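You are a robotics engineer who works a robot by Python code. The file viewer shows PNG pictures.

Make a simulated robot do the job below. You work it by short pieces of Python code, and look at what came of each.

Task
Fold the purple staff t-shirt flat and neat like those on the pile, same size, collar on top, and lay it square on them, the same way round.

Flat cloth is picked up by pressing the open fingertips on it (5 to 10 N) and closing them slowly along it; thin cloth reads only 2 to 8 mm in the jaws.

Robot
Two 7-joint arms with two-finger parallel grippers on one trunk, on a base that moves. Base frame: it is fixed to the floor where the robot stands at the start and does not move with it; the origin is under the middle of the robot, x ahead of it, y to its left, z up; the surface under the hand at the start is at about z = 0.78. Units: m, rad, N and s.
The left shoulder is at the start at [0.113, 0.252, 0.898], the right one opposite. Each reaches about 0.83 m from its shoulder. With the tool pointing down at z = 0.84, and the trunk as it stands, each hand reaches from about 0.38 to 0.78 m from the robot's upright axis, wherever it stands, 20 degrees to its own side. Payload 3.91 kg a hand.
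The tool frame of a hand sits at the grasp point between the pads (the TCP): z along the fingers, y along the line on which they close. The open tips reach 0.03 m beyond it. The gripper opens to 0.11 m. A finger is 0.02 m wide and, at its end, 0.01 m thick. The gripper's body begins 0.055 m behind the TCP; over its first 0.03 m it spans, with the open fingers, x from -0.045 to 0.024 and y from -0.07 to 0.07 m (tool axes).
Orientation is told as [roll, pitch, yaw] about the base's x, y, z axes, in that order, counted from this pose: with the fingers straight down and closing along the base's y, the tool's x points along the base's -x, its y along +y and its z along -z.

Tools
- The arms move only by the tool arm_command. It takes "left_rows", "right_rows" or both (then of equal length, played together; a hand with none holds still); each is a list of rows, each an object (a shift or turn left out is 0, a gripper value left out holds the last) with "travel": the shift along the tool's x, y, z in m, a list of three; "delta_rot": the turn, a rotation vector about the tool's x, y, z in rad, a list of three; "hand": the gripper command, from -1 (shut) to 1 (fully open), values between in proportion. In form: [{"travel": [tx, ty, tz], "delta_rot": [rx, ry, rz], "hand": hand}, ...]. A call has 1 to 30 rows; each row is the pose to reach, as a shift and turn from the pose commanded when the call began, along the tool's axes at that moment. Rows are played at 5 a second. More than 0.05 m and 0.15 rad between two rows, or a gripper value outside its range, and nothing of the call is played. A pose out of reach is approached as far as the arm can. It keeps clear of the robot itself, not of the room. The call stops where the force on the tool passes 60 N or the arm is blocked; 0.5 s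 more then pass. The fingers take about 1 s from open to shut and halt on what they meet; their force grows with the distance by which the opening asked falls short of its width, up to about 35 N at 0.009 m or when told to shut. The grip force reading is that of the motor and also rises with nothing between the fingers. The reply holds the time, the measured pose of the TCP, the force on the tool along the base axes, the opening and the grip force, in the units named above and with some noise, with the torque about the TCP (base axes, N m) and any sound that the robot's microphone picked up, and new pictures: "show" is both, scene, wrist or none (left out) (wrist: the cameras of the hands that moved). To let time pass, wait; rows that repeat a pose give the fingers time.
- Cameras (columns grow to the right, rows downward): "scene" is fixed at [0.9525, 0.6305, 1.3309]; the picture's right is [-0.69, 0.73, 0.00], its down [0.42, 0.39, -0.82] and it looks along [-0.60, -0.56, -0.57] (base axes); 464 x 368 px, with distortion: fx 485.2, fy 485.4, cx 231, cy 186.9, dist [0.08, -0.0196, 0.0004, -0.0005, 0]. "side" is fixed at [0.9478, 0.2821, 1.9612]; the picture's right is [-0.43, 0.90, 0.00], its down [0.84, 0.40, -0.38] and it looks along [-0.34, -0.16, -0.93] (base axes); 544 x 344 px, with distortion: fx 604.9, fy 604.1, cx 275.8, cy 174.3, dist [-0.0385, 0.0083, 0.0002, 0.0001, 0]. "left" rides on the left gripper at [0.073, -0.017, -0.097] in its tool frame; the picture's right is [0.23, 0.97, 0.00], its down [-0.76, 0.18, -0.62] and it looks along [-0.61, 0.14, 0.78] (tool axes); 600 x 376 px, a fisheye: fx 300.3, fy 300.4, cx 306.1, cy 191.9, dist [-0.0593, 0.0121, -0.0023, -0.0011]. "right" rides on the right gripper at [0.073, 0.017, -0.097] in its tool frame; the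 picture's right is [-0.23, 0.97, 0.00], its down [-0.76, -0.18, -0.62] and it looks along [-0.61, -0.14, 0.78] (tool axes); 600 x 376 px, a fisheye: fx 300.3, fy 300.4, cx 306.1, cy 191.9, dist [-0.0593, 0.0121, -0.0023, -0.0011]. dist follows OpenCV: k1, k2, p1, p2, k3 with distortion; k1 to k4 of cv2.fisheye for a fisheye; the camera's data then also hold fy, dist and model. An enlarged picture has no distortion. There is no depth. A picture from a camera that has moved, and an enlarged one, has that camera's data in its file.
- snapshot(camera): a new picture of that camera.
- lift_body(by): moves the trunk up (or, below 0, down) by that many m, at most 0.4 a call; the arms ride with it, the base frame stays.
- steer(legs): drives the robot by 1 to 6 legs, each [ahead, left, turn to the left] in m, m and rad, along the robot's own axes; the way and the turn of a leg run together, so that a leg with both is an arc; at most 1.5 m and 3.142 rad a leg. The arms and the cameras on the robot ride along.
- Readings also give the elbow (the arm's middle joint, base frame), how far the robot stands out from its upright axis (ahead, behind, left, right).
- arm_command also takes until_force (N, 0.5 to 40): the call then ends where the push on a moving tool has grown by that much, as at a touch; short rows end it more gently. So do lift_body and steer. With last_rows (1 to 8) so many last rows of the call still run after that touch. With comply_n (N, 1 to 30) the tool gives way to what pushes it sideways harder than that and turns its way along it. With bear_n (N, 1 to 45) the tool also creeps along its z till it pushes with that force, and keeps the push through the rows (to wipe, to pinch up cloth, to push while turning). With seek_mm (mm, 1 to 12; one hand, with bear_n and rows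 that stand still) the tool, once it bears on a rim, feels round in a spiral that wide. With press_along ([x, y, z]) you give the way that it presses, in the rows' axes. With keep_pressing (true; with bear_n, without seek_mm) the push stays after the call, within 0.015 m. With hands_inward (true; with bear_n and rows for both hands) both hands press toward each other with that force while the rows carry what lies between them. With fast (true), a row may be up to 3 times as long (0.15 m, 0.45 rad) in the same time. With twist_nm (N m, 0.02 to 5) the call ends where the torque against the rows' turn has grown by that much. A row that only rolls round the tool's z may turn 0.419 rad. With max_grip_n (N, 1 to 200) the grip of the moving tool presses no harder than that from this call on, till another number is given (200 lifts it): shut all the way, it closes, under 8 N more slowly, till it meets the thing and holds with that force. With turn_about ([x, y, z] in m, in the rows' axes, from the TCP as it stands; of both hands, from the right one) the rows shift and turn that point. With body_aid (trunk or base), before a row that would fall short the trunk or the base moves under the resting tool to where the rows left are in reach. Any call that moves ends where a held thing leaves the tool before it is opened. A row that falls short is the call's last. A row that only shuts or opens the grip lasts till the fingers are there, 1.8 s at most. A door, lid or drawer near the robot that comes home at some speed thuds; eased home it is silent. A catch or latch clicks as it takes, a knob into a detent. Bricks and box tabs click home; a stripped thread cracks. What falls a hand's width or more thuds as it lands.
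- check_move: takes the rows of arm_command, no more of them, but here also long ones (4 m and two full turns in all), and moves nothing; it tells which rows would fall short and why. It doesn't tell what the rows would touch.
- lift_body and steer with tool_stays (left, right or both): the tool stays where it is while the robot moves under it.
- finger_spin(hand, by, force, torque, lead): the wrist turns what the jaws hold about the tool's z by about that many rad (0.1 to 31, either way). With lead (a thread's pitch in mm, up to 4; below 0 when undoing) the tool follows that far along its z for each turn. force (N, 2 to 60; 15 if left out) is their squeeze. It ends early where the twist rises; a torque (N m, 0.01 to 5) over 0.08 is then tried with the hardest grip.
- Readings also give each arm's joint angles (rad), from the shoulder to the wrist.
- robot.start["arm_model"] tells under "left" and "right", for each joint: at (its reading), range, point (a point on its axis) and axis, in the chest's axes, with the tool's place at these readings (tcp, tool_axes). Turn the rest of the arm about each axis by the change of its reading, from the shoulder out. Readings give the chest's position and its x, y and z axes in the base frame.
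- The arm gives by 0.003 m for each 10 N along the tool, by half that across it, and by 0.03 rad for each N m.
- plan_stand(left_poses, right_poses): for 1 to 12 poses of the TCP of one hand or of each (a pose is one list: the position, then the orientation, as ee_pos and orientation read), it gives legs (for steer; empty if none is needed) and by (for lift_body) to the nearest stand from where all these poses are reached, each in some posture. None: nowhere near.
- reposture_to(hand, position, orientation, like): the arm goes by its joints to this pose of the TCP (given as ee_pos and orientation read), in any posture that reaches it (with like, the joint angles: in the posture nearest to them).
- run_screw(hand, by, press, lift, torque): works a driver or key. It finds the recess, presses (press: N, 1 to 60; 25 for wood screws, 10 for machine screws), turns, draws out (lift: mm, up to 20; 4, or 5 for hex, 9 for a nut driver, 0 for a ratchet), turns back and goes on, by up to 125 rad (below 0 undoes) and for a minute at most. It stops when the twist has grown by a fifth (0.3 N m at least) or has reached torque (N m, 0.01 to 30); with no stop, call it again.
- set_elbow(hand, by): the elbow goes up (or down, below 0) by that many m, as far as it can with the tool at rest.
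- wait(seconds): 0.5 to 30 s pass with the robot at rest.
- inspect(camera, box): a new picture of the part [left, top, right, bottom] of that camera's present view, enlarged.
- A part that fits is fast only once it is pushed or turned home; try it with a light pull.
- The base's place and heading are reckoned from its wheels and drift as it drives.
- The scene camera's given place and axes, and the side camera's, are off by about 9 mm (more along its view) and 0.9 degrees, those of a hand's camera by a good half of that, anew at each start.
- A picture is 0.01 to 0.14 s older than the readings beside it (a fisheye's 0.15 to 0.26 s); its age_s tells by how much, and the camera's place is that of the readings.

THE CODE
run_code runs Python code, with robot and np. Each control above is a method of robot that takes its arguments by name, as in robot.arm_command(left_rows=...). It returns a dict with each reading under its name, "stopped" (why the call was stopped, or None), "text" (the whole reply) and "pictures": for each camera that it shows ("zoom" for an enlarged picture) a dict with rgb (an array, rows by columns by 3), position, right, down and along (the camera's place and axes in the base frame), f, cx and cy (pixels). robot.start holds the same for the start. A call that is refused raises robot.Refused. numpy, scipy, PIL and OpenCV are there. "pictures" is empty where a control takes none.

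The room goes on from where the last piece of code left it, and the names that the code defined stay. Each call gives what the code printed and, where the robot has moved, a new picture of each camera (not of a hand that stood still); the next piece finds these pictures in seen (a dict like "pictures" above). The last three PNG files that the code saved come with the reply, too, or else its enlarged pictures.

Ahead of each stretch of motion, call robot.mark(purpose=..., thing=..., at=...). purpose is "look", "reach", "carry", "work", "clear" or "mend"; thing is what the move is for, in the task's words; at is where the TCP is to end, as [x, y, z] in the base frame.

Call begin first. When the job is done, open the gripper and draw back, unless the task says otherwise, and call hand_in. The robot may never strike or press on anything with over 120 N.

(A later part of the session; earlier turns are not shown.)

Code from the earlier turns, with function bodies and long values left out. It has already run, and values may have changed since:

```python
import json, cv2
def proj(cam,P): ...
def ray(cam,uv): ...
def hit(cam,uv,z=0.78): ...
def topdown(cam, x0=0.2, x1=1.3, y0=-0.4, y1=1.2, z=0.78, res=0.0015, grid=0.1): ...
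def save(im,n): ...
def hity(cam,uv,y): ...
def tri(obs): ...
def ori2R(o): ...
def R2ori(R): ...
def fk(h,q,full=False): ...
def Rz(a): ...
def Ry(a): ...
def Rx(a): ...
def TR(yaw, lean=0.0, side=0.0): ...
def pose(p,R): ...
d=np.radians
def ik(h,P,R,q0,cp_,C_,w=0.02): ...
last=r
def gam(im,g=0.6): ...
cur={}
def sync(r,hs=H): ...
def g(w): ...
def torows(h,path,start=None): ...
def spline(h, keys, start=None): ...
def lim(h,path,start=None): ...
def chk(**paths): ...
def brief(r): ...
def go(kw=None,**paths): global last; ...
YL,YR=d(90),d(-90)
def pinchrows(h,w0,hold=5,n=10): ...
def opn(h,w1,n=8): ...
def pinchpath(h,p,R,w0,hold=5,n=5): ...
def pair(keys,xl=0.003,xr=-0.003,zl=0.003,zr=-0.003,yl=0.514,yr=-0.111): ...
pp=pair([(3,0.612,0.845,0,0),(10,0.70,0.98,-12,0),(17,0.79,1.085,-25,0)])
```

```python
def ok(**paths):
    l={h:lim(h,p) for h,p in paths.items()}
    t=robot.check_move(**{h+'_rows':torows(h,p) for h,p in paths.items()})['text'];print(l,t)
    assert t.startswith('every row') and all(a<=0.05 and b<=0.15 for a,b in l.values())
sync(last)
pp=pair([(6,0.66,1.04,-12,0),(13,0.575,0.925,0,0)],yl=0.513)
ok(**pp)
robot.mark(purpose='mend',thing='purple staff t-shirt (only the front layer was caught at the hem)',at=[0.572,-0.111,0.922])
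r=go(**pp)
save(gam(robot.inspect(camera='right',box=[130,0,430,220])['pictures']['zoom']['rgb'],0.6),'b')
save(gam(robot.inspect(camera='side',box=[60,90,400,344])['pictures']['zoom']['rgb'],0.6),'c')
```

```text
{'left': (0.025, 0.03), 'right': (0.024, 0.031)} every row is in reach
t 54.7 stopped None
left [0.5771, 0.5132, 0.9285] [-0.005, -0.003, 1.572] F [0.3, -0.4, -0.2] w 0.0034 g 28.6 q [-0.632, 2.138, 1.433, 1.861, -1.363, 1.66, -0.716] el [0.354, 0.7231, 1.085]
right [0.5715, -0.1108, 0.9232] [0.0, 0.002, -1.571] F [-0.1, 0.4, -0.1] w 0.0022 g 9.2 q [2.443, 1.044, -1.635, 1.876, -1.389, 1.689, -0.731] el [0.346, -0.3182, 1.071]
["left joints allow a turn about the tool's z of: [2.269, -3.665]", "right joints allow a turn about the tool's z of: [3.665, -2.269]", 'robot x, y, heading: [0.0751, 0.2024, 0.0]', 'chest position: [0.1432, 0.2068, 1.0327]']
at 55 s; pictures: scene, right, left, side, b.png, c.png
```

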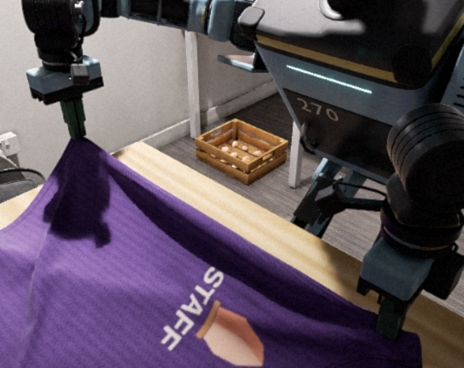

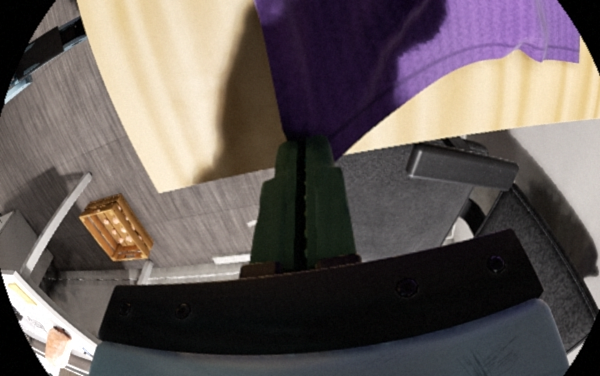

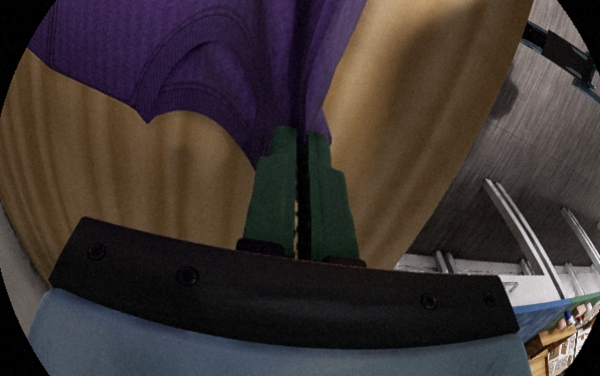

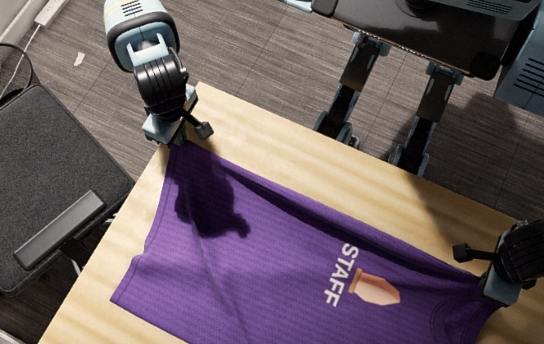

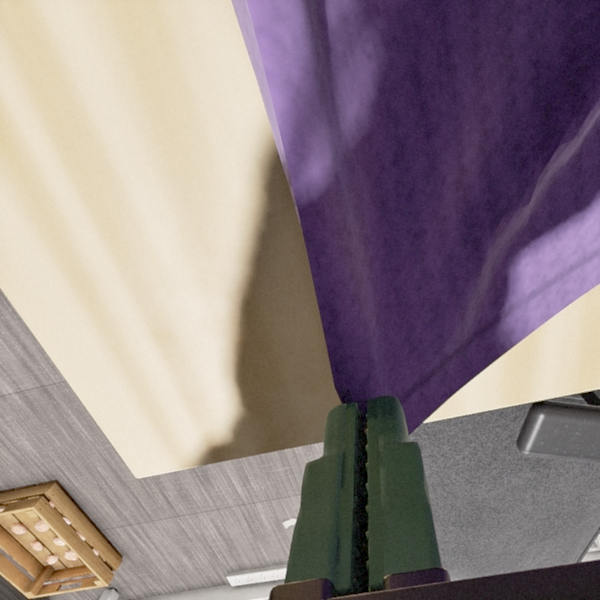

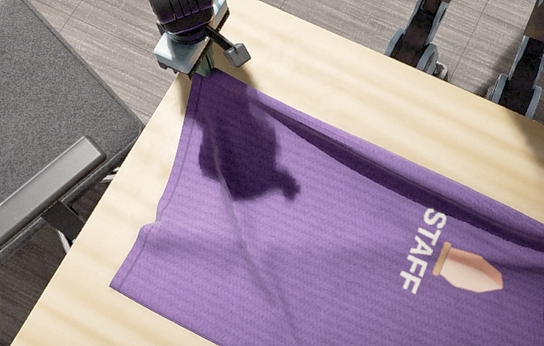

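```python
pl=spline('left',[(8,[0.60,0.497,0.915],TR(YL),0)])
pr=spline('right',[(4,[0.655,-0.111,0.875],TR(YR),0),(8,[0.705,-0.111,0.820],TR(YR),0)])
ok(left=pl,right=pr)
robot.mark(purpose='mend',thing='purple staff t-shirt (bring the hem corner out)',at=[0.705,-0.111,0.820])
r=go(left=pl,right=pr)
save(gam(robot.inspect(camera='right',box=[80,0,480,260])['pictures']['zoom']['rgb'],0.55),'b')
save(gam(robot.inspect(camera='side',box=[60,110,300,330])['pictures']['zoom']['rgb'],0.6),'c')
```

```text
{'left': (0.004, 0.0), 'right': (0.026, 0.0)} every row is in reach
t 57.3 stopped None
left [0.6001, 0.4974, 0.916] [0.0, 0.002, 1.572] F [0.0, -0.2, -0.2] w 0.0034 g 28.3 q [-0.681, 2.213, 1.443, 1.778, -1.382, 1.635, -0.723] el [0.375, 0.707, 1.0801]
right [0.7052, -0.11, 0.8206] [-0.002, 0.0, -1.569] F [-0.2, 0.7, -0.2] w 0.0022 g 9.1 q [2.232, 0.724, -1.703, 1.276, -1.501, 1.496, -1.026] el [0.4281, -0.2438, 1.0319]
["left joints allow a turn about the tool's z of: [2.269, -3.665]", "right joints allow a turn about the tool's z of: [4.014, -1.92]", 'robot x, y, heading: [0.0751, 0.2024, 0.0]', 'chest position: [0.1433, 0.2068, 1.0321]']
at 58 s; pictures: scene, right, left, side, b.png, c.png
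```

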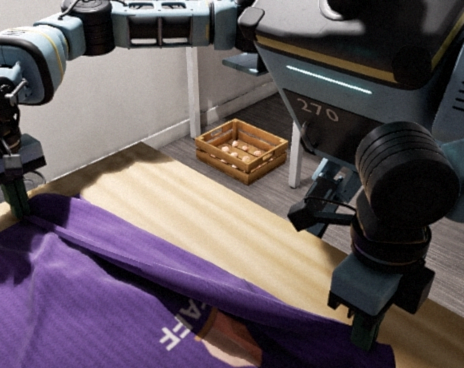

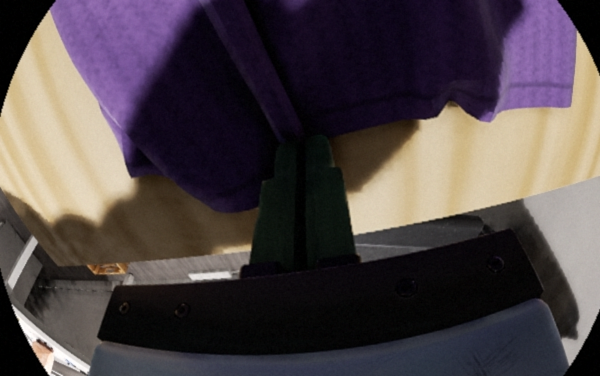

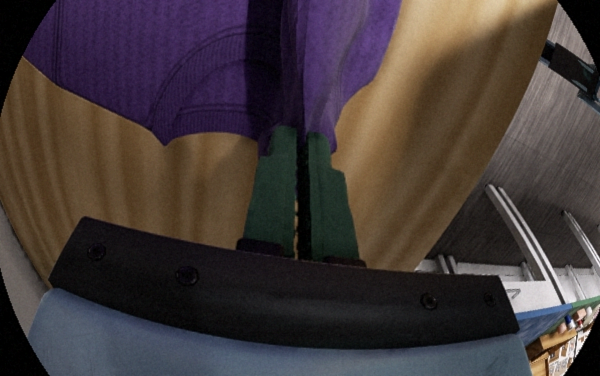

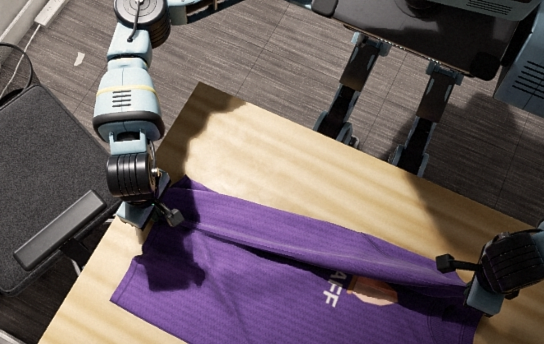

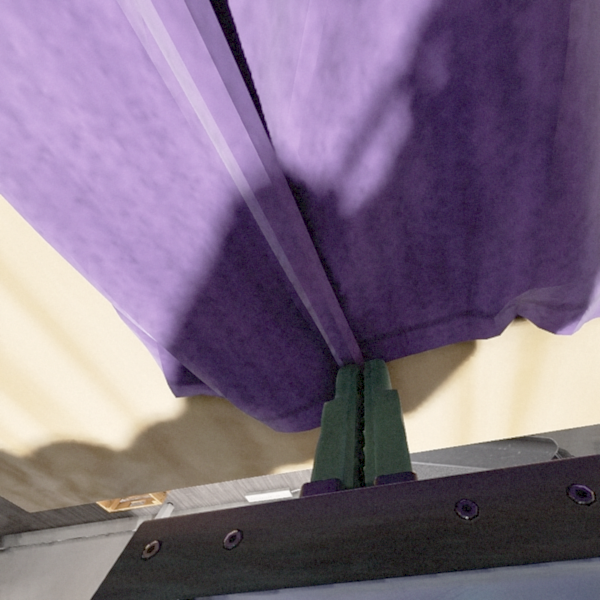

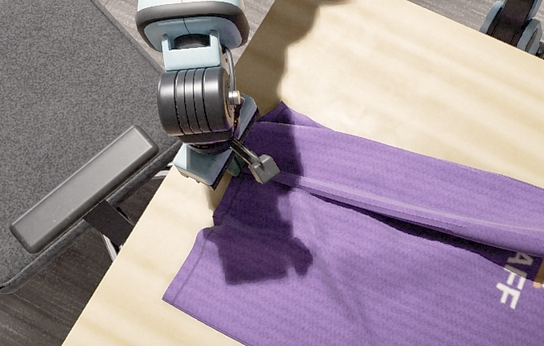

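```python
def stretch(im,g=0.6,p=99):
    f=im.astype(float);f=f/np.percentile(f,p);return (255*np.clip(f,0,1)**g).astype(np.uint8)
def multi(cam,box,n=4):
    ims=[robot.inspect(camera=cam,box=box)['pictures']['zoom'] for _ in range(n)]
    z=dict(ims[0]);z['rgb']=np.mean([i['rgb'].astype(float) for i in ims],0);return z
z=multi('right',[90,80,300,250]);save(stretch(z['rgb'],0.45,75),'a')
z2=multi('scene',[0,170,110,260],2);save(cv2.resize(stretch(z2['rgb'],0.55,90),None,fx=1.8,fy=1.8),'b')
z3=multi('side',[140,160,240,240],2);save(cv2.resize(stretch(z3['rgb'],0.55,90),None,fx=1.8,fy=1.8),'c')
print(hit(seen['right'],[[131,177],[225,212],[571,107]],0.785))
```

```text
[[ 0.59306906 -0.10282114  0.785     ]
 [ 0.64502785 -0.14335655  0.785     ]
 [ 0.88327658 -0.10872815  0.785     ]]
at 58 s; pictures: a.png, b.png, c.png
```

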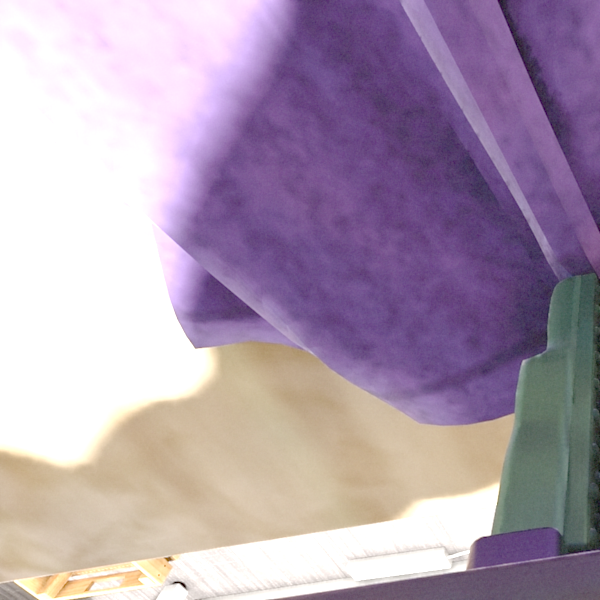

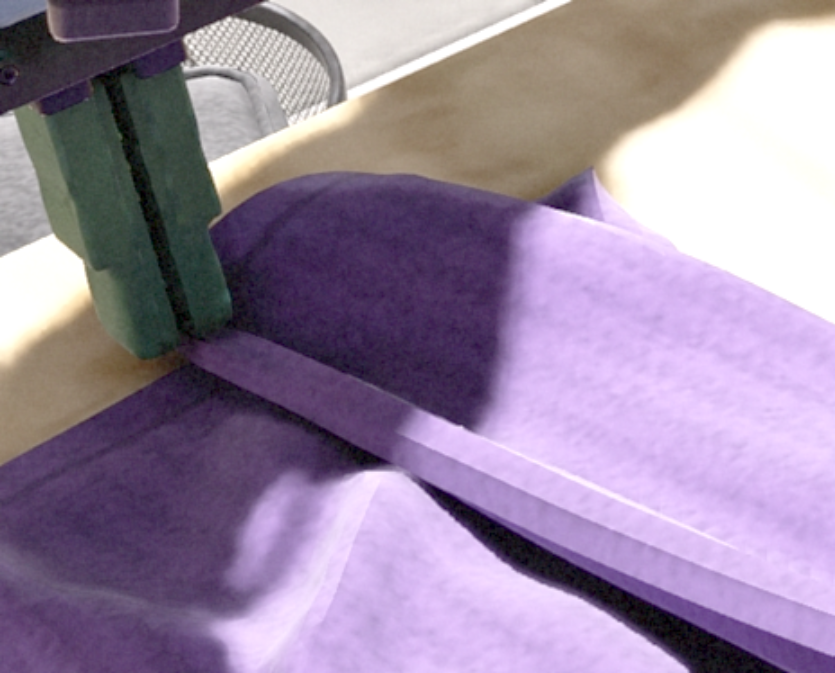

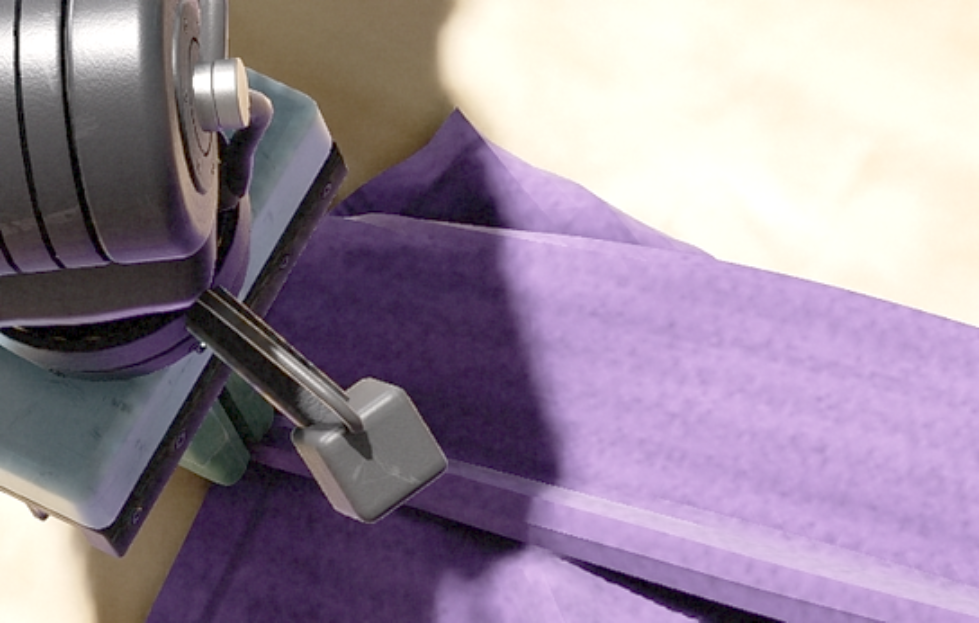

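```python
z=multi('right',[330,0,600,180],2);save(stretch(z['rgb'],0.6,85),'a')
save(gam(topdown(seen['left'],0.45,1.1,0.25,0.65,z=0.788,res=0.0008,grid=0.05),0.6),'b')
save(gam(topdown(seen['side'],0.45,1.1,-0.25,0.65,z=0.785,res=0.001,grid=0.05),0.8),'c')
def camat(h,p,o):
    c=dict(seen[h]);R=ori2R(last[h+'_orientation']);P=np.array(last[h+'_ee_pos']);R2=ori2R(o)
    c['position']=np.array(p)+R2@R.T@(c['position']-P)
    for k in ['right','down','along']: c[k]=R2@R.T@c[k]
    return c
print('near corner after narrow pinch',hit(camat('right',[0.601,-0.1074,0.8092],[0.011,-0.007,-1.567]),[[168,217]],0.782))
print('near corner after wide pinch',hit(camat('right',[0.5998,-0.1083,0.8093],[0.009,0.002,-1.566]),[[195,213]],0.782))
```

```text
near corner after narrow pinch [[ 0.50732472 -0.12969588  0.782     ]]
near corner after wide pinch [[ 0.52622798 -0.13126511  0.782     ]]
at 58 s; pictures: a.png, b.png, c.png
```

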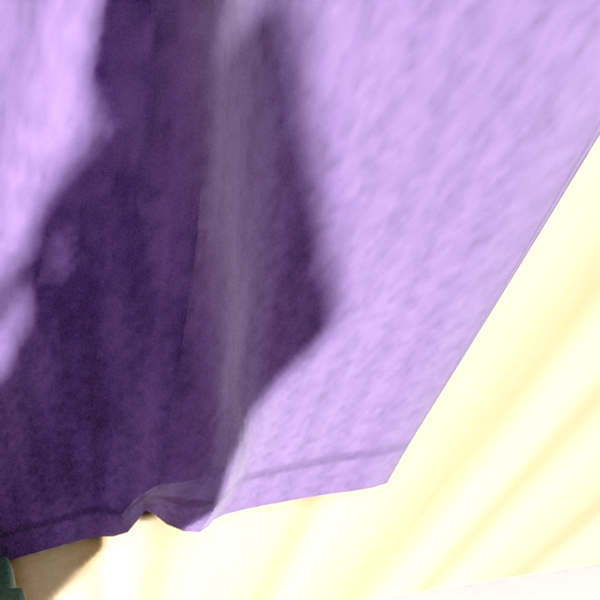

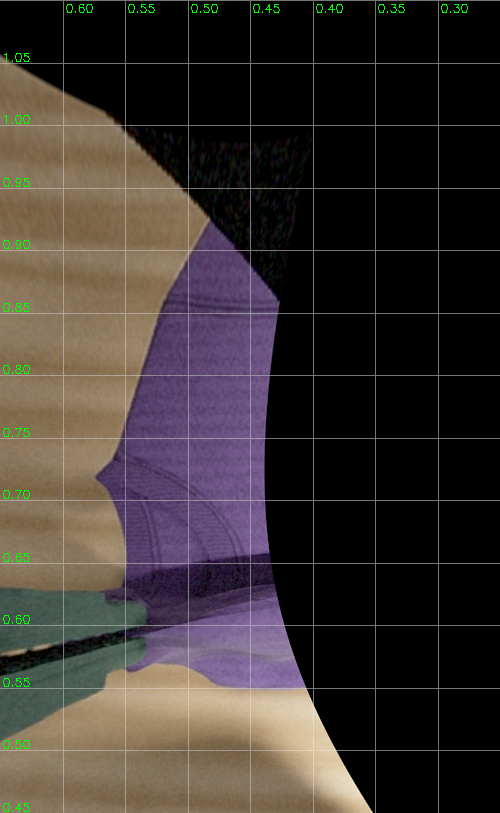

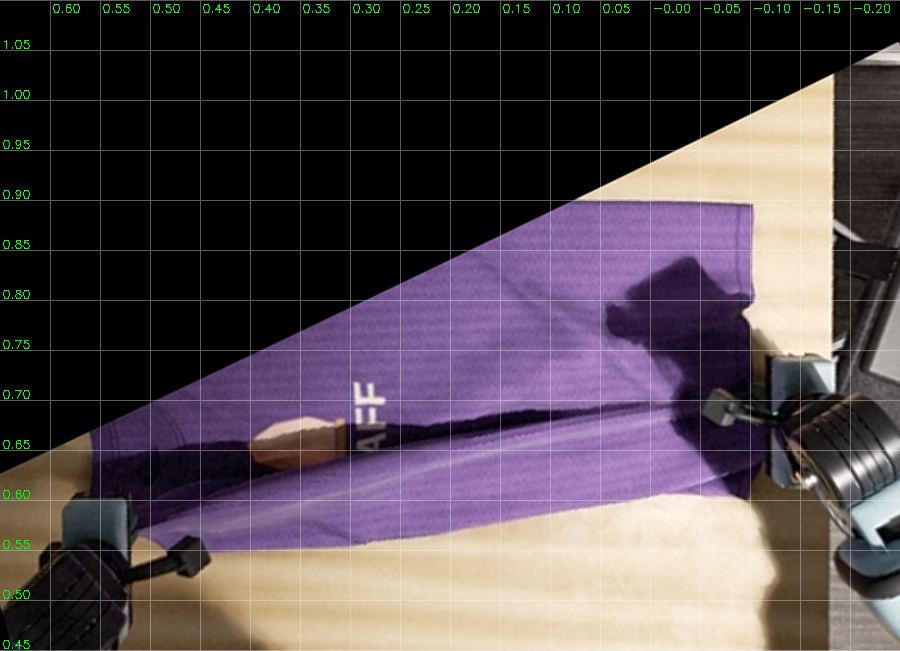

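```python
def tryseq(keys,yl=0.52,yr=-0.09,dx=0.,side=0.):
    L=[(np.array([x-dx,yl,z]),TR(YL,d(l),-d(s))) for x,z,l,s in keys];R=[(np.array([x-dx,yr,z]),TR(YR,d(l),d(s))) for x,z,l,s in keys]
    print(robot.check_move(left_rows=torows('left',L),right_rows=torows('right',R))['text'])
tryseq([(0.70,0.9,0,0),(0.78,0.87,0,0),(0.78,0.81,0,0),(0.65,0.97,0,0),(0.5,1.13,0,0),(0.40,1.23,0,0),(0.6,1.05,0,0),(0.82,0.815,0,0)])
print('base+0.06');tryseq([(0.70,0.9,0,0),(0.78,0.87,0,0),(0.78,0.81,0,0),(0.65,0.97,0,0),(0.5,1.13,0,0),(0.40,1.23,0,0),(0.6,1.05,0,0),(0.82,0.815,0,0)],dx=0.06)
def chest(bx,by,dz,th=0.):
    pit=d(41.3-55.8*dz-20*max(0,dz-0.12)); off=np.array([0.0974-0.245*dz,0.004,0.9116+dz])
    return np.array([bx,by,0])+Rz(th)@off, Rz(th)@Ry(pit)
def follow(h,q,poses,c):
    out=[]
    for p,R in poses:
        q,a,b=ik(h,p,R,q,*c,w=0.01);out.append('%.3f/%.2f'%(a,b))
    return out,q.round(2)
keys=[(0.78,0.81,0),(0.65,0.97,0),(0.5,1.13,0),(0.45,1.2,0),(0.40,1.23,0),(0.6,1.05,0),(0.82,0.815,0),(0.85,0.815,0)]
for bx in [0.075,0.13]:
  for dz in [0.05,0.12,0.22,0.32]:
    for q in [last['left_joint angles'],last['right_joint angles']]:
        print(bx,dz,follow('left',np.array(q),[([x,0.52,z],TR(YL,d(l))) for x,z,l in keys],chest(bx,0.2024,dz)))
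```

```text
left hand would fall short: row 2, 3, 4, 8 (row 2: joint 2 at its end (1 is at the shoulder); short by 0.036 m and 0.0 rad; the last pose is in reach with the trunk moved by -0.15 m; with body_aid the robot looks for a place from which the rows are in reach)
right hand would fall short: row 6, 7, 8 (row 6: joint 1, 6 at its end (1 is at the shoulder); short by 0.137 m and 0.0 rad; the last pose is in reach with the trunk moved by -0.15 m; with body_aid the robot looks for a place from which the rows are in reach)
base+0.06
left hand would fall short: row 8 (row 8: joint 2 at its end (1 is at the shoulder); short by 0.017 m and 0.0 rad; another posture of the arm reaches the last pose; with body_aid the robot looks for a place from which the rows are in reach)
right hand would fall short: row 5, 6, 7 (row 5: joint 1, 6 at its end (1 is at the shoulder); short by 0.016 m and 0.0 rad; another posture of the arm reaches the last pose; with body_aid the robot looks for a place from which the rows are in reach)
0.075 0.05 (['0.012/0.06', '0.000/0.00', '0.000/0.00', '0.004/0.03', '0.015/0.10', '0.000/0.00', '0.033/0.15', '0.048/0.23'], array([-0.82,  2.54,  1.57,  0.96, -1.56,  1.42, -1.21]))
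0.075 0.05 (['0.000/0.00', '0.000/0.00', '0.036/0.24', '0.059/0.41', '0.070/0.49', '0.000/0.00', '0.004/0.02', '0.019/0.09'], array([ 2.35,  0.18, -1.82,  0.19, -1.34,  1.54, -1.57]))
0.075 0.12 (['0.020/0.09', '0.000/0.00', '0.000/0.00', '0.000/0.00', '0.000/0.00', '0.000/0.00', '0.040/0.19', '0.056/0.26'], array([-1.  ,  2.54,  1.57,  0.96, -1.61,  1.28, -1.22]))
0.075 0.12 (['0.000/0.00', '0.000/0.00', '0.009/0.05', '0.036/0.23', '0.049/0.32', '0.000/0.00', '0.011/0.05', '0.027/0.13'], array([ 2.16,  0.18, -1.66,  0.19, -1.5 ,  1.41, -1.56]))
0.075 0.22 (['0.044/0.18', '0.000/0.00', '0.000/0.00', '0.000/0.00', '0.000/0.00', '0.000/0.00', '0.065/0.26', '0.084/0.33'], array([-1.12,  2.54,  1.22,  0.97, -1.42,  0.94, -1.21]))
0.075 0.22 (['0.008/0.04', '0.000/0.00', '0.000/0.00', '0.000/0.00', '0.011/0.05', '0.000/0.00', '0.029/0.13', '0.046/0.20'], array([ 1.89,  0.17, -1.86,  0.19, -1.3 ,  1.16, -1.56]))
0.075 0.32 (['0.109/0.31', '0.000/0.00', '0.000/0.00', '0.000/0.00', '0.000/0.00', '0.000/0.00', '0.132/0.37', '0.151/0.41'], array([-1.12,  2.54,  0.77,  1.13, -1.19,  0.56, -1.17]))
0.075 0.32 (['0.037/0.15', '0.000/0.00', '0.000/0.00', '0.000/0.00', '0.000/0.00', '0.000/0.00', '0.059/0.24', '0.078/0.30'], array([ 1.6 ,  0.17, -1.71,  0.19, -1.48,  0.94, -1.53]))
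0.13 0.05 (['0.000/0.00', '0.000/0.00', '0.000/0.00', '0.004/0.03', '0.019/0.12', '0.000/0.00', '0.005/0.02', '0.020/0.10'], array([-0.81,  2.54,  1.57,  1.01, -1.54,  1.56, -1.17]))
0.13 0.05 (['0.000/0.00', '0.000/0.00', '0.041/0.27', '0.063/0.43', '0.074/0.49', '0.007/0.04', '0.000/0.00', '0.000/0.00'], array([ 2.4 ,  0.41, -1.8 ,  0.66, -1.35,  1.59, -1.33]))
0.13 0.12 (['0.000/0.00', '0.000/0.00', '0.000/0.00', '0.000/0.00', '0.000/0.00', '0.000/0.00', '0.012/0.06', '0.027/0.13'], array([-0.99,  2.54,  1.57,  0.99, -1.59,  1.42, -1.18]))
0.13 0.12 (['0.000/0.00', '0.000/0.00', '0.015/0.09', '0.041/0.26', '0.054/0.33', '0.000/0.00', '0.000/0.00', '0.000/0.00'], array([ 2.17,  0.29, -1.66,  0.41, -1.49,  1.53, -1.45]))
0.13 0.22 (['0.014/0.06', '0.000/0.00', '0.000/0.00', '0.000/0.00', '0.000/0.00', '0.000/0.00', '0.034/0.15', '0.051/0.21'], array([-1.12,  2.54,  1.22,  1.01, -1.41,  1.05, -1.18]))
0.13 0.22 (['0.000/0.00', '0.000/0.00', '0.000/0.00', '0.001/0.00', '0.019/0.09', '0.000/0.00', '0.000/0.00', '0.016/0.07'], array([ 1.88,  0.18, -1.8 ,  0.19, -1.36,  1.3 , -1.57]))
0.13 0.32 (['0.076/0.23', '0.000/0.00', '0.000/0.00', '0.000/0.00', '0.000/0.00', '0.000/0.00', '0.097/0.28', '0.116/0.33'], array([-1.12,  2.54,  0.75,  1.18, -1.18,  0.6 , -1.15]))
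0.13 0.32 (['0.007/0.03', '0.000/0.00', '0.000/0.00', '0.000/0.00', '0.000/0.00', '0.000/0.00', '0.028/0.12', '0.045/0.18'], array([ 1.58,  0.18, -1.58,  0.19, -1.59,  1.05, -1.55]))
at 58 s; pictures: scene, side
```

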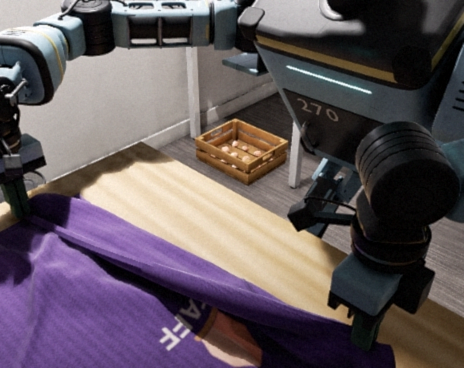

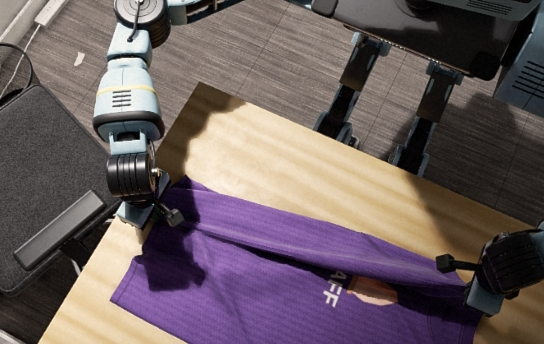

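```python
pr=spline('right',[(2,cur['right'][0],TR(YR),0.018),(5,[0.71,-0.108,0.87],TR(YR),0.018),(13,[0.725,-0.09,0.885],TR(YR),0.05)])
pl=spline('left',[(2,cur['left'][0],TR(YL),0),(7,[0.545,0.503,0.84],TR(YL),0),(9,[0.545,0.503,0.84],TR(YL),0.03),(13,[0.56,0.51,0.90],TR(YL),0.05)])
ok(left=pl,right=pr)
robot.mark(purpose='mend',thing='purple staff t-shirt (let go, to grip the far fold line instead)',at=[0.56,0.51,0.90])
r=go(left=pl,right=pr)
robot.mark(purpose='reach',thing='purple staff t-shirt (far fold line)',at=[0.776,0.52,0.90])
r=robot.steer(legs=[[0.06,0,0]]);brief(r)
r=robot.lift_body(by=0.12);last=r;sync(r);print(r['text'])
```

```text
{'left': (0.028, 0.0), 'right': (0.023, 0.0)} every row is in reach
t 61.1 stopped None
left [0.5593, 0.5104, 0.9008] [-0.002, 0.002, 1.572] F [0.0, -0.1, -0.2] w 0.0504 g 0.0 q [-0.675, 2.093, 1.426, 1.953, -1.396, 1.614, -0.672] el [0.3452, 0.732, 1.0709]
right [0.7248, -0.0895, 0.8852] [0.0, -0.002, -1.571] F [-0.1, -0.1, -0.1] w 0.0501 g 0.0 q [2.332, 0.625, -1.686, 1.15, -1.445, 1.602, -1.051] el [0.4442, -0.216, 1.062]
["left joints allow a turn about the tool's z of: [2.269, -3.665]", "right joints allow a turn about the tool's z of: [4.014, -1.92]", 'robot x, y, heading: [0.0751, 0.2024, 0.0]', 'chest position: [0.1431, 0.2067, 1.0319]']
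t 62.6 stopped None
left [0.6192, 0.5118, 0.9008] [-0.002, 0.002, 1.574] F [0.2, 0.0, 0.0] w 0.0504 g 0.1 q [-0.677, 2.093, 1.426, 1.953, -1.398, 1.614, -0.67] el [0.405, 0.7328, 1.071]
right [0.7849, -0.088, 0.8861] [0.0, -0.002, -1.571] F [0.0, 0.1, 0.0] w 0.0501 g 0.0 q [2.332, 0.625, -1.686, 1.15, -1.445, 1.604, -1.051] el [0.5039, -0.215, 1.062]
['robot x, y, heading: [0.1376, 0.206, 0.003]', 'chest position: [0.2031, 0.2078, 1.0321]']
time_s: 64.7
left_ee_pos: [0.6198, 0.512, 1.0197]
left_orientation: [0.0, 0.002, 1.571]
left_wrist_force: [-0.1, 0.2, 0.0]
left_ft_torque: [-0.02, -0.01, 0.0]
left_width: 0.0504
left_grip_force: 0.1
left_joint angles: [-0.269, 2.342, 0.66, 1.869, -1.089, 1.216, -0.85]
left_elbow: [0.382, 0.6861, 1.3031]
right_ee_pos: [0.786, -0.0885, 1.0046]
right_orientation: [-0.002, 0.001, -1.573]
right_wrist_force: [-0.1, -0.1, 0.1]
right_ft_torque: [0.01, 0.01, 0.0]
right_width: 0.0501
right_grip_force: 0.1
right_joint angles: [2.079, 0.55, -1.447, 0.998, -1.62, 1.712, -1.122]
right_elbow: [0.4991, -0.1929, 1.153]
trunk travel left (down, up): [-0.401, 0.114]
robot x, y, heading: [0.138, 0.206, 0.003]
stands out: [0.71, 0.29, 0.56, 0.47]
chest position: [0.1823, 0.2077, 1.146]
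chest axes: [[0.893, -0.0001, -0.45], [0.0001, 1.0, 0.0], [0.45, 0.0, 0.893]]
at 65 s; pictures: scene, right, left, side
```

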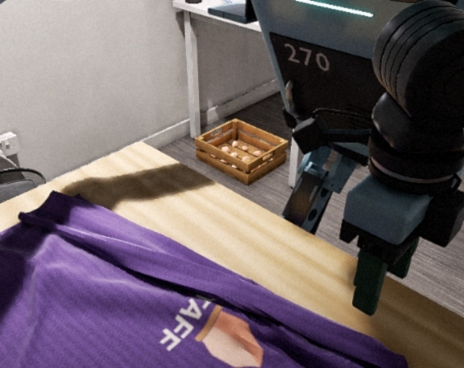

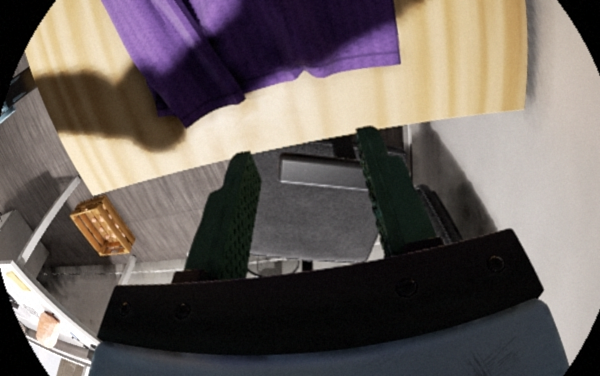

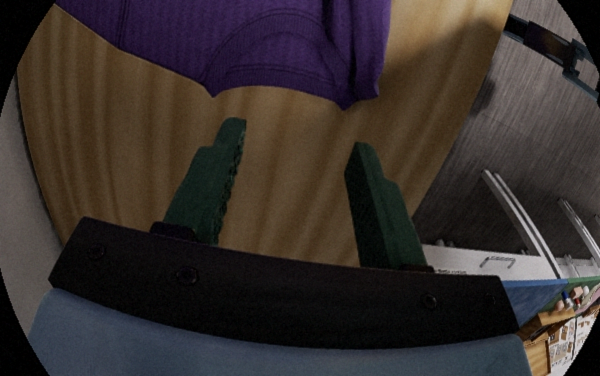

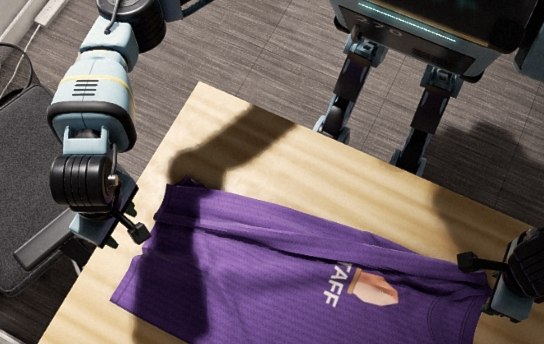

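```python
cp=np.array(last['chest position']);C=np.array(last['chest axes']).T
print(hit(seen['left'],[[213,97],[120,50],[344,110]],0.788),hit(seen['right'],[[399,64],[304,70]],0.783))
q,a,b=ik('left',[0.778,0.52,0.89],TR(YL),np.array(last['right_joint angles']),cp,C,0.01);print(q.round(2),a,b);qL=q
q0=np.array(last['left_joint angles'])
for s in np.linspace(0,1,9): print((cp+C@fk('left',q0+(q-q0)*s)[0]).round(3))
keys=[(0.78,0.87,0),(0.78,0.81,0),(0.65,0.97,0),(0.5,1.13,0),(0.45,1.2,0),(0.42,1.22,0),(0.40,1.23,0),(0.6,1.05,0),(0.80,0.815,0),(0.82,0.815,0)]
print(follow('left',q,[([x,0.52,z],TR(YL,d(l))) for x,z,l in keys],(cp,C)))
for ks in [keys,[(0.78,0.81,0),(0.6,1.02,-8),(0.42,1.22,-15),(0.40,1.23,-20),(0.6,1.05,-10),(0.80,0.815,0)]]:
    print(robot.check_move(right_rows=torows('right',[(np.array([x,-0.09,z]),TR(YR,d(l))) for x,z,l in ks]))['text'])
```

```text
[[0.71861133 0.57741207 0.788     ]
 [0.85488325 0.52582048 0.788     ]
 [0.56219841 0.56197994 0.788     ]] [[ 0.88525533 -0.10873084  0.783     ]
 [ 0.78033509 -0.0971848   0.783     ]]
[ 1.9   0.61 -1.49  1.05 -1.67  1.52 -1.13] 8.700017970038766e-07 8.041757699037332e-06
[0.62  0.512 1.019]
[0.621 0.651 1.049]
[0.591 0.754 1.032]
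[0.567 0.803 0.973]
[0.573 0.793 0.898]
[0.61  0.737 0.84 ]
[0.665 0.658 0.817]
[0.723 0.58  0.834]
[0.778 0.52  0.89 ]
(['0.000/0.00', '0.000/0.00', '0.000/0.00', '0.000/0.00', '0.000/0.00', '0.008/0.04', '0.015/0.06', '0.000/0.00', '0.000/0.00', '0.000/0.00'], array([ 1.89,  0.31, -1.84,  0.47, -1.35,  1.3 , -1.43]))
every row is in reach
every row is in reach
at 65 s; pictures: scene, side
```

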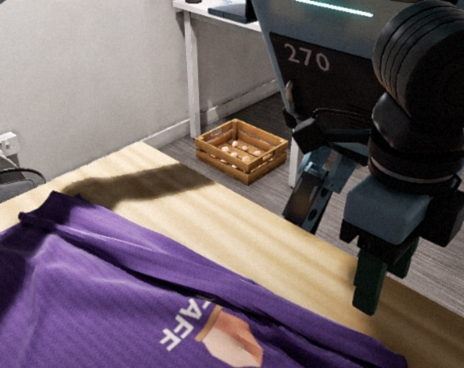

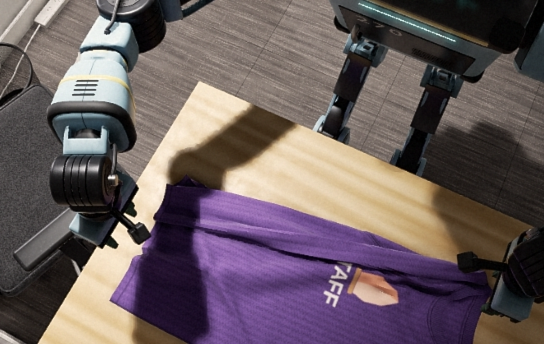

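```python
q,a,b=ik('left',[0.76,0.52,0.97],TR(YL),np.array(last['right_joint angles']),cp,C,0.01);print(q.round(2),a,b)
robot.mark(purpose='reach',thing='purple staff t-shirt (far fold line)',at=[0.76,0.52,0.97])
try:
    r=robot.reposture_to(hand='left',position=[0.76,0.52,0.97],orientation=[0,0,float(YL)],like=[float(v) for v in q]);last=r;sync(r);brief(r)
except robot.Refused as e: print('refused',e)
```

```text
[ 2.02  0.67 -1.45  1.19 -1.63  1.66 -1.06] 1.8820622902311593e-06 1.0096323271848424e-05
t 70.3 stopped None
left [0.7602, 0.5205, 0.97] [-0.002, 0.002, 1.568] F [0.0, 0.2, -0.2] w 0.0504 g 0.1 q [2.002, 0.675, -1.429, 1.192, -1.641, 1.667, -1.061] el [0.478, 0.6452, 1.1319]
right [0.7854, -0.0877, 1.0058] [0.0, 0.001, -1.573] F [0.1, 0.1, 0.1] w 0.0501 g 0.0 q [2.079, 0.552, -1.447, 1.004, -1.618, 1.712, -1.119] el [0.4981, -0.1939, 1.1541]
['robot x, y, heading: [0.1379, 0.206, 0.003]', 'chest position: [0.182, 0.2078, 1.1462]']
at 70 s; pictures: scene, left, side
```

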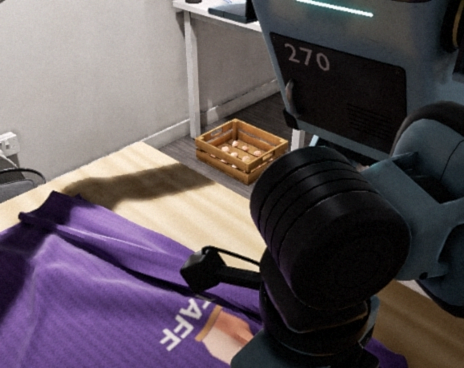

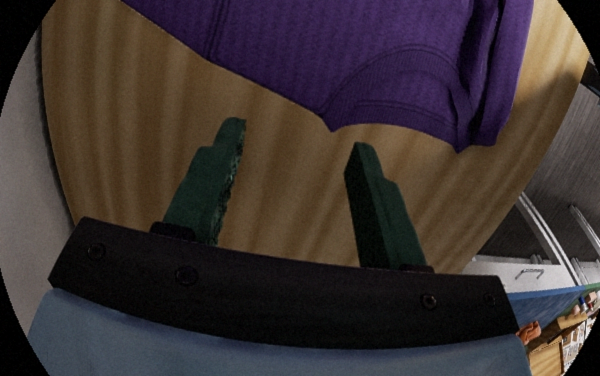

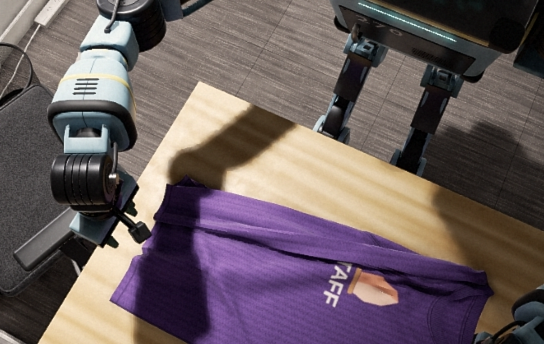

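```python
print(hit(seen['left'],[[332,131],[208,60]],0.788))
pl=spline('left',[(7,[0.775,0.521,0.835],TR(YL),0.045)]);pr=spline('right',[(7,[0.782,-0.084,0.835],TR(YR),0.052)])
ok(left=pl,right=pr)
robot.mark(purpose='reach',thing='purple staff t-shirt (far fold line)',at=[0.775,0.521,0.815])
r=go(left=pl,right=pr)
save(gam(topdown(seen['left'],0.62,0.97,0.42,0.62,z=0.788,res=0.0005,grid=0.05),0.6),'a')
save(gam(topdown(seen['right'],0.62,0.97,-0.17,0.03,z=0.783,res=0.0005,grid=0.05),0.6),'b')
```

```text
[[0.71988297 0.57783614 0.788     ]
 [0.85696168 0.52556602 0.788     ]]
{'left': (0.019, 0.001), 'right': (0.024, 0.0)} every row is in reach
t 72.8 stopped None
left [0.7748, 0.5207, 0.8351] [0.001, 0.0, 1.571] F [0.2, 0.2, -0.1] w 0.0454 g 0.1 q [1.799, 0.586, -1.475, 1.012, -1.719, 1.436, -1.145] el [0.486, 0.6191, 1.071]
right [0.7814, -0.0855, 0.8353] [0.002, 0.0, -1.569] F [-0.1, 0.0, 0.1] w 0.0532 g 0.0 q [1.813, 0.538, -1.496, 0.979, -1.709, 1.429, -1.127] el [0.4941, -0.1891, 1.0719]
["left joints allow a turn about the tool's z of: [1.745, -4.189]", "right joints allow a turn about the tool's z of: [4.189, -1.745]", 'robot x, y, heading: [0.1379, 0.206, 0.003]', 'chest position: [0.1821, 0.2077, 1.1462]']
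at 73 s; pictures: scene, right, left, side, a.png, b.png
```

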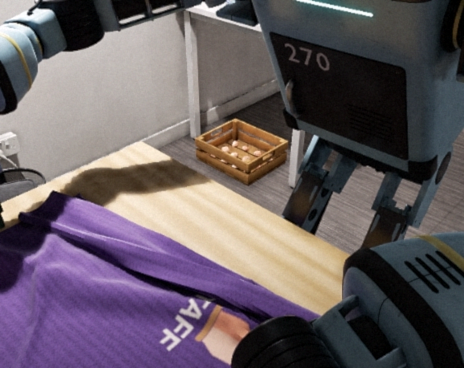

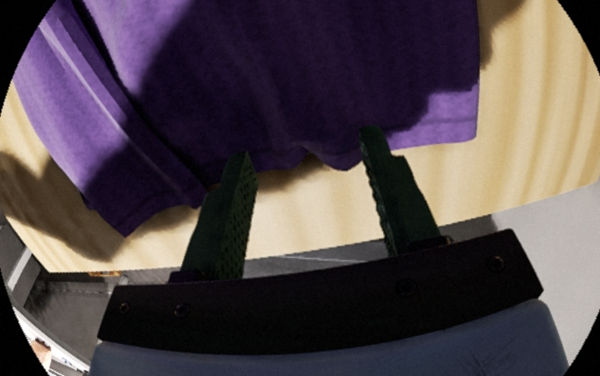

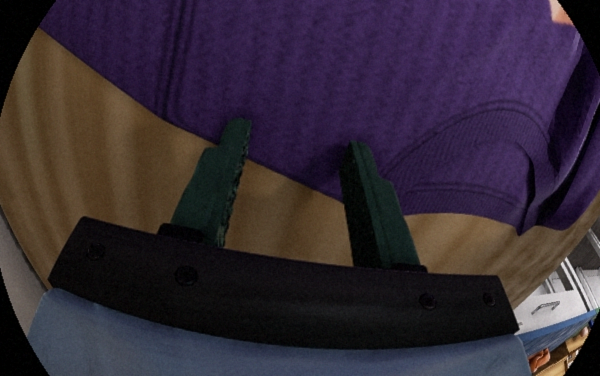

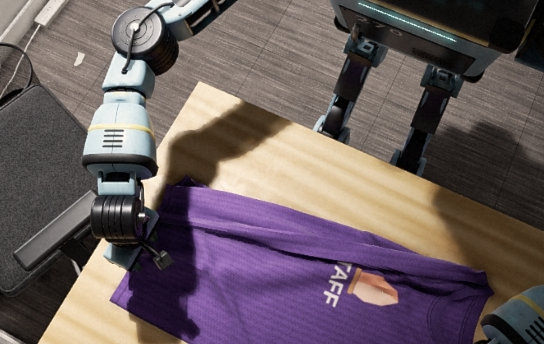

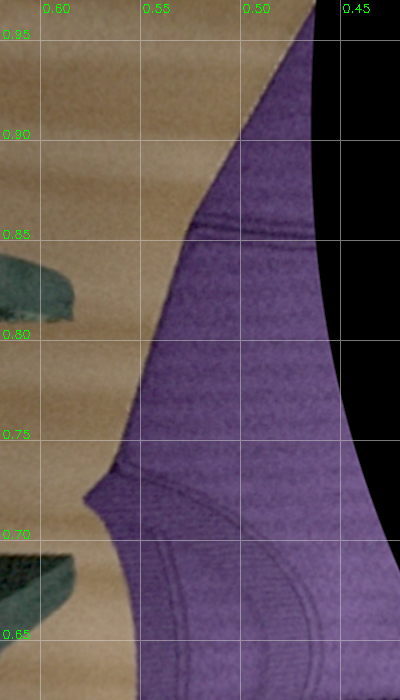

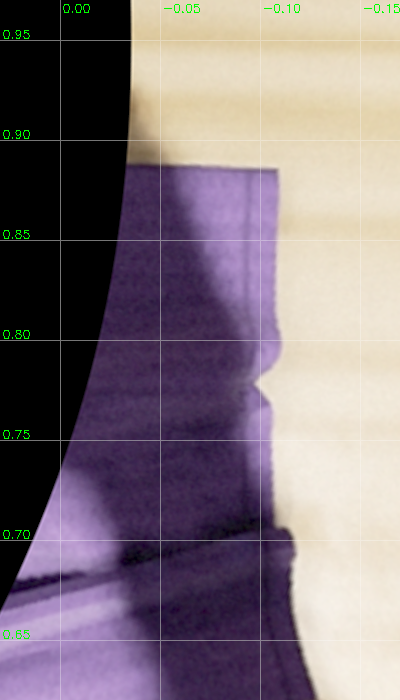

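```python
print(hit(seen['left'],[[172,122]],0.788),hit(seen['right'],[[476,139],[303,148]],0.783))
robot.mark(purpose='work',thing='pinch up the purple staff t-shirt (far fold line)',at=[0.775,0.523,0.815])
def pinch2(h,p,R,w0,n=7,hold=6):
    return spline(h,[(2,p,R,w0)])+pinchpath(h,p,R,w0,hold,n)
r=go(dict(bear_n=9),left=pinch2('left',[0.775,0.523,0.824],TR(YL),0.045),right=pinch2('right',[0.783,-0.084,0.820],TR(YR),0.053))
save(gam(robot.inspect(camera='left',box=[200,20,400,220])['pictures']['zoom']['rgb'],0.6),'a')
save(stretch(multi('right',[200,40,400,240],2)['rgb'],0.5,85),'b')
```

```text
[[0.85111895 0.52691608 0.788     ]] [[ 0.8853583  -0.10960551  0.783     ]
 [ 0.77606832 -0.09540293  0.783     ]]
t 77.8 stopped None
left [0.775, 0.5229, 0.8182] [-0.003, -0.002, 1.578] F [-0.6, 0.1, 8.9] w 0.0042 g 33.6 q [1.773, 0.572, -1.478, 0.976, -1.73, 1.403, -1.157] el [0.486, 0.615, 1.0629]
right [0.7827, -0.0855, 0.8079] [0.005, 0.0, -1.567] F [-0.9, -0.2, 8.8] w 0.0045 g 35.1 q [1.772, 0.504, -1.501, 0.911, -1.721, 1.379, -1.161] el [0.496, -0.179, 1.0589]
["left joints allow a turn about the tool's z of: [1.745, -4.189]", "right joints allow a turn about the tool's z of: [4.189, -1.745]", 'robot x, y, heading: [0.1379, 0.206, 0.003]', 'chest position: [0.1806, 0.2077, 1.1466]']
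at 78 s; pictures: scene, right, left, side, a.png, b.png
```

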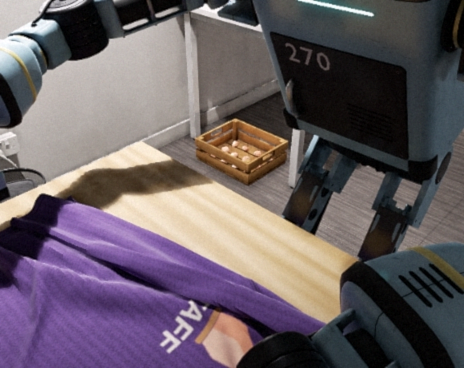

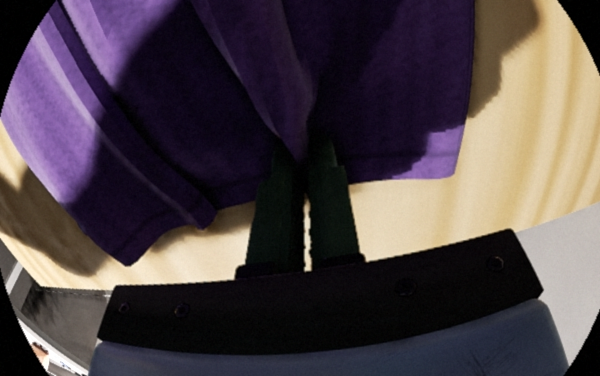

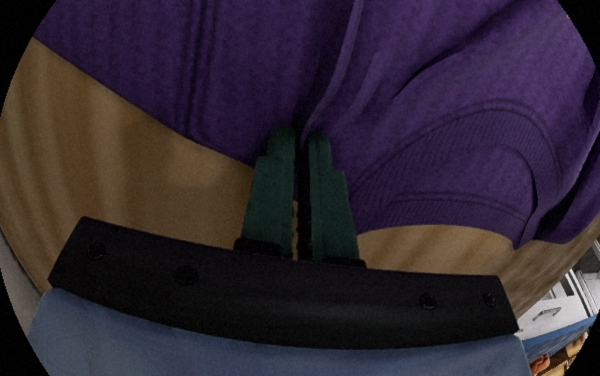

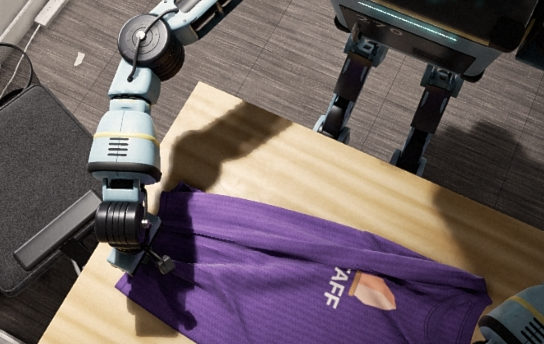

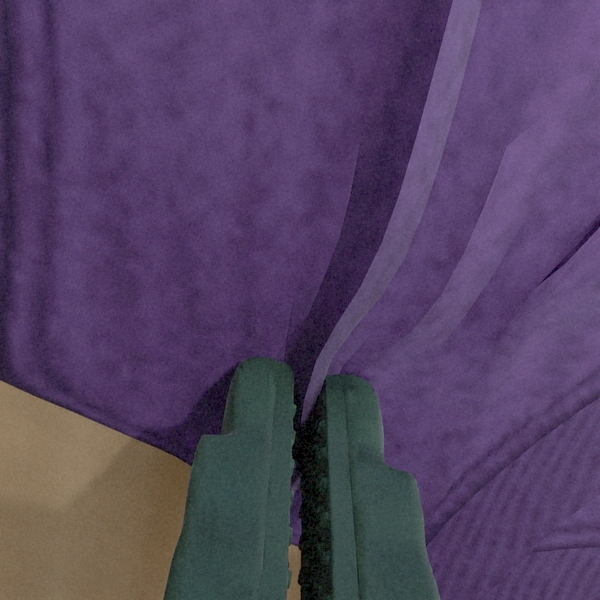

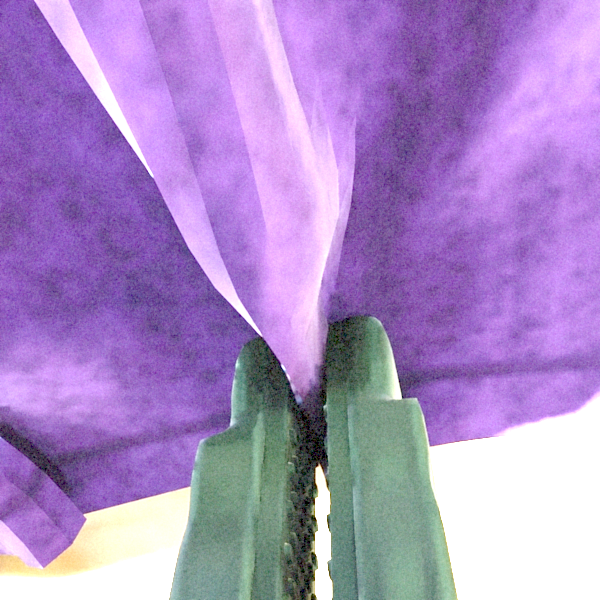

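```python
K=dict(xl=-0.003,xr=0.003,zl=0.005,zr=-0.005,yl=0.523,yr=-0.095)
pp=pair([(3,0.772,0.845,0,0),(9,0.68,0.95,0,0)],**K);ok(**pp)
robot.mark(purpose='work',thing='fold the far side of the purple staff t-shirt under',at=[0.40,0.523,1.23])
r=go(**pp)
save(gam(robot.inspect(camera='right',box=[130,0,470,220])['pictures']['zoom']['rgb'],0.55),'b')
save(gam(robot.inspect(camera='side',box=[60,130,330,344])['pictures']['zoom']['rgb'],0.6),'c')
```

```text
{'left': (0.032, 0.003), 'right': (0.031, 0.002)} every row is in reach
t 80.2 stopped None
left [0.678, 0.5234, 0.9497] [0.007, 0.005, 1.571] F [0.2, -0.1, -0.3] w 0.0042 g 33.3 q [1.92, 0.904, -1.396, 1.63, -1.63, 1.658, -0.855] el [0.4278, 0.7029, 1.116]
right [0.6842, -0.0949, 0.9399] [-0.007, 0.0, -1.576] F [0.1, 0.3, -0.4] w 0.0045 g 35.1 q [1.923, 0.866, -1.428, 1.607, -1.637, 1.634, -0.831] el [0.4368, -0.279, 1.1149]
["left joints allow a turn about the tool's z of: [2.094, -3.84]", "right joints allow a turn about the tool's z of: [3.84, -2.094]", 'robot x, y, heading: [0.138, 0.206, 0.003]', 'chest position: [0.183, 0.2076, 1.1464]']
at 81 s; pictures: scene, right, left, side, b.png, c.png
```

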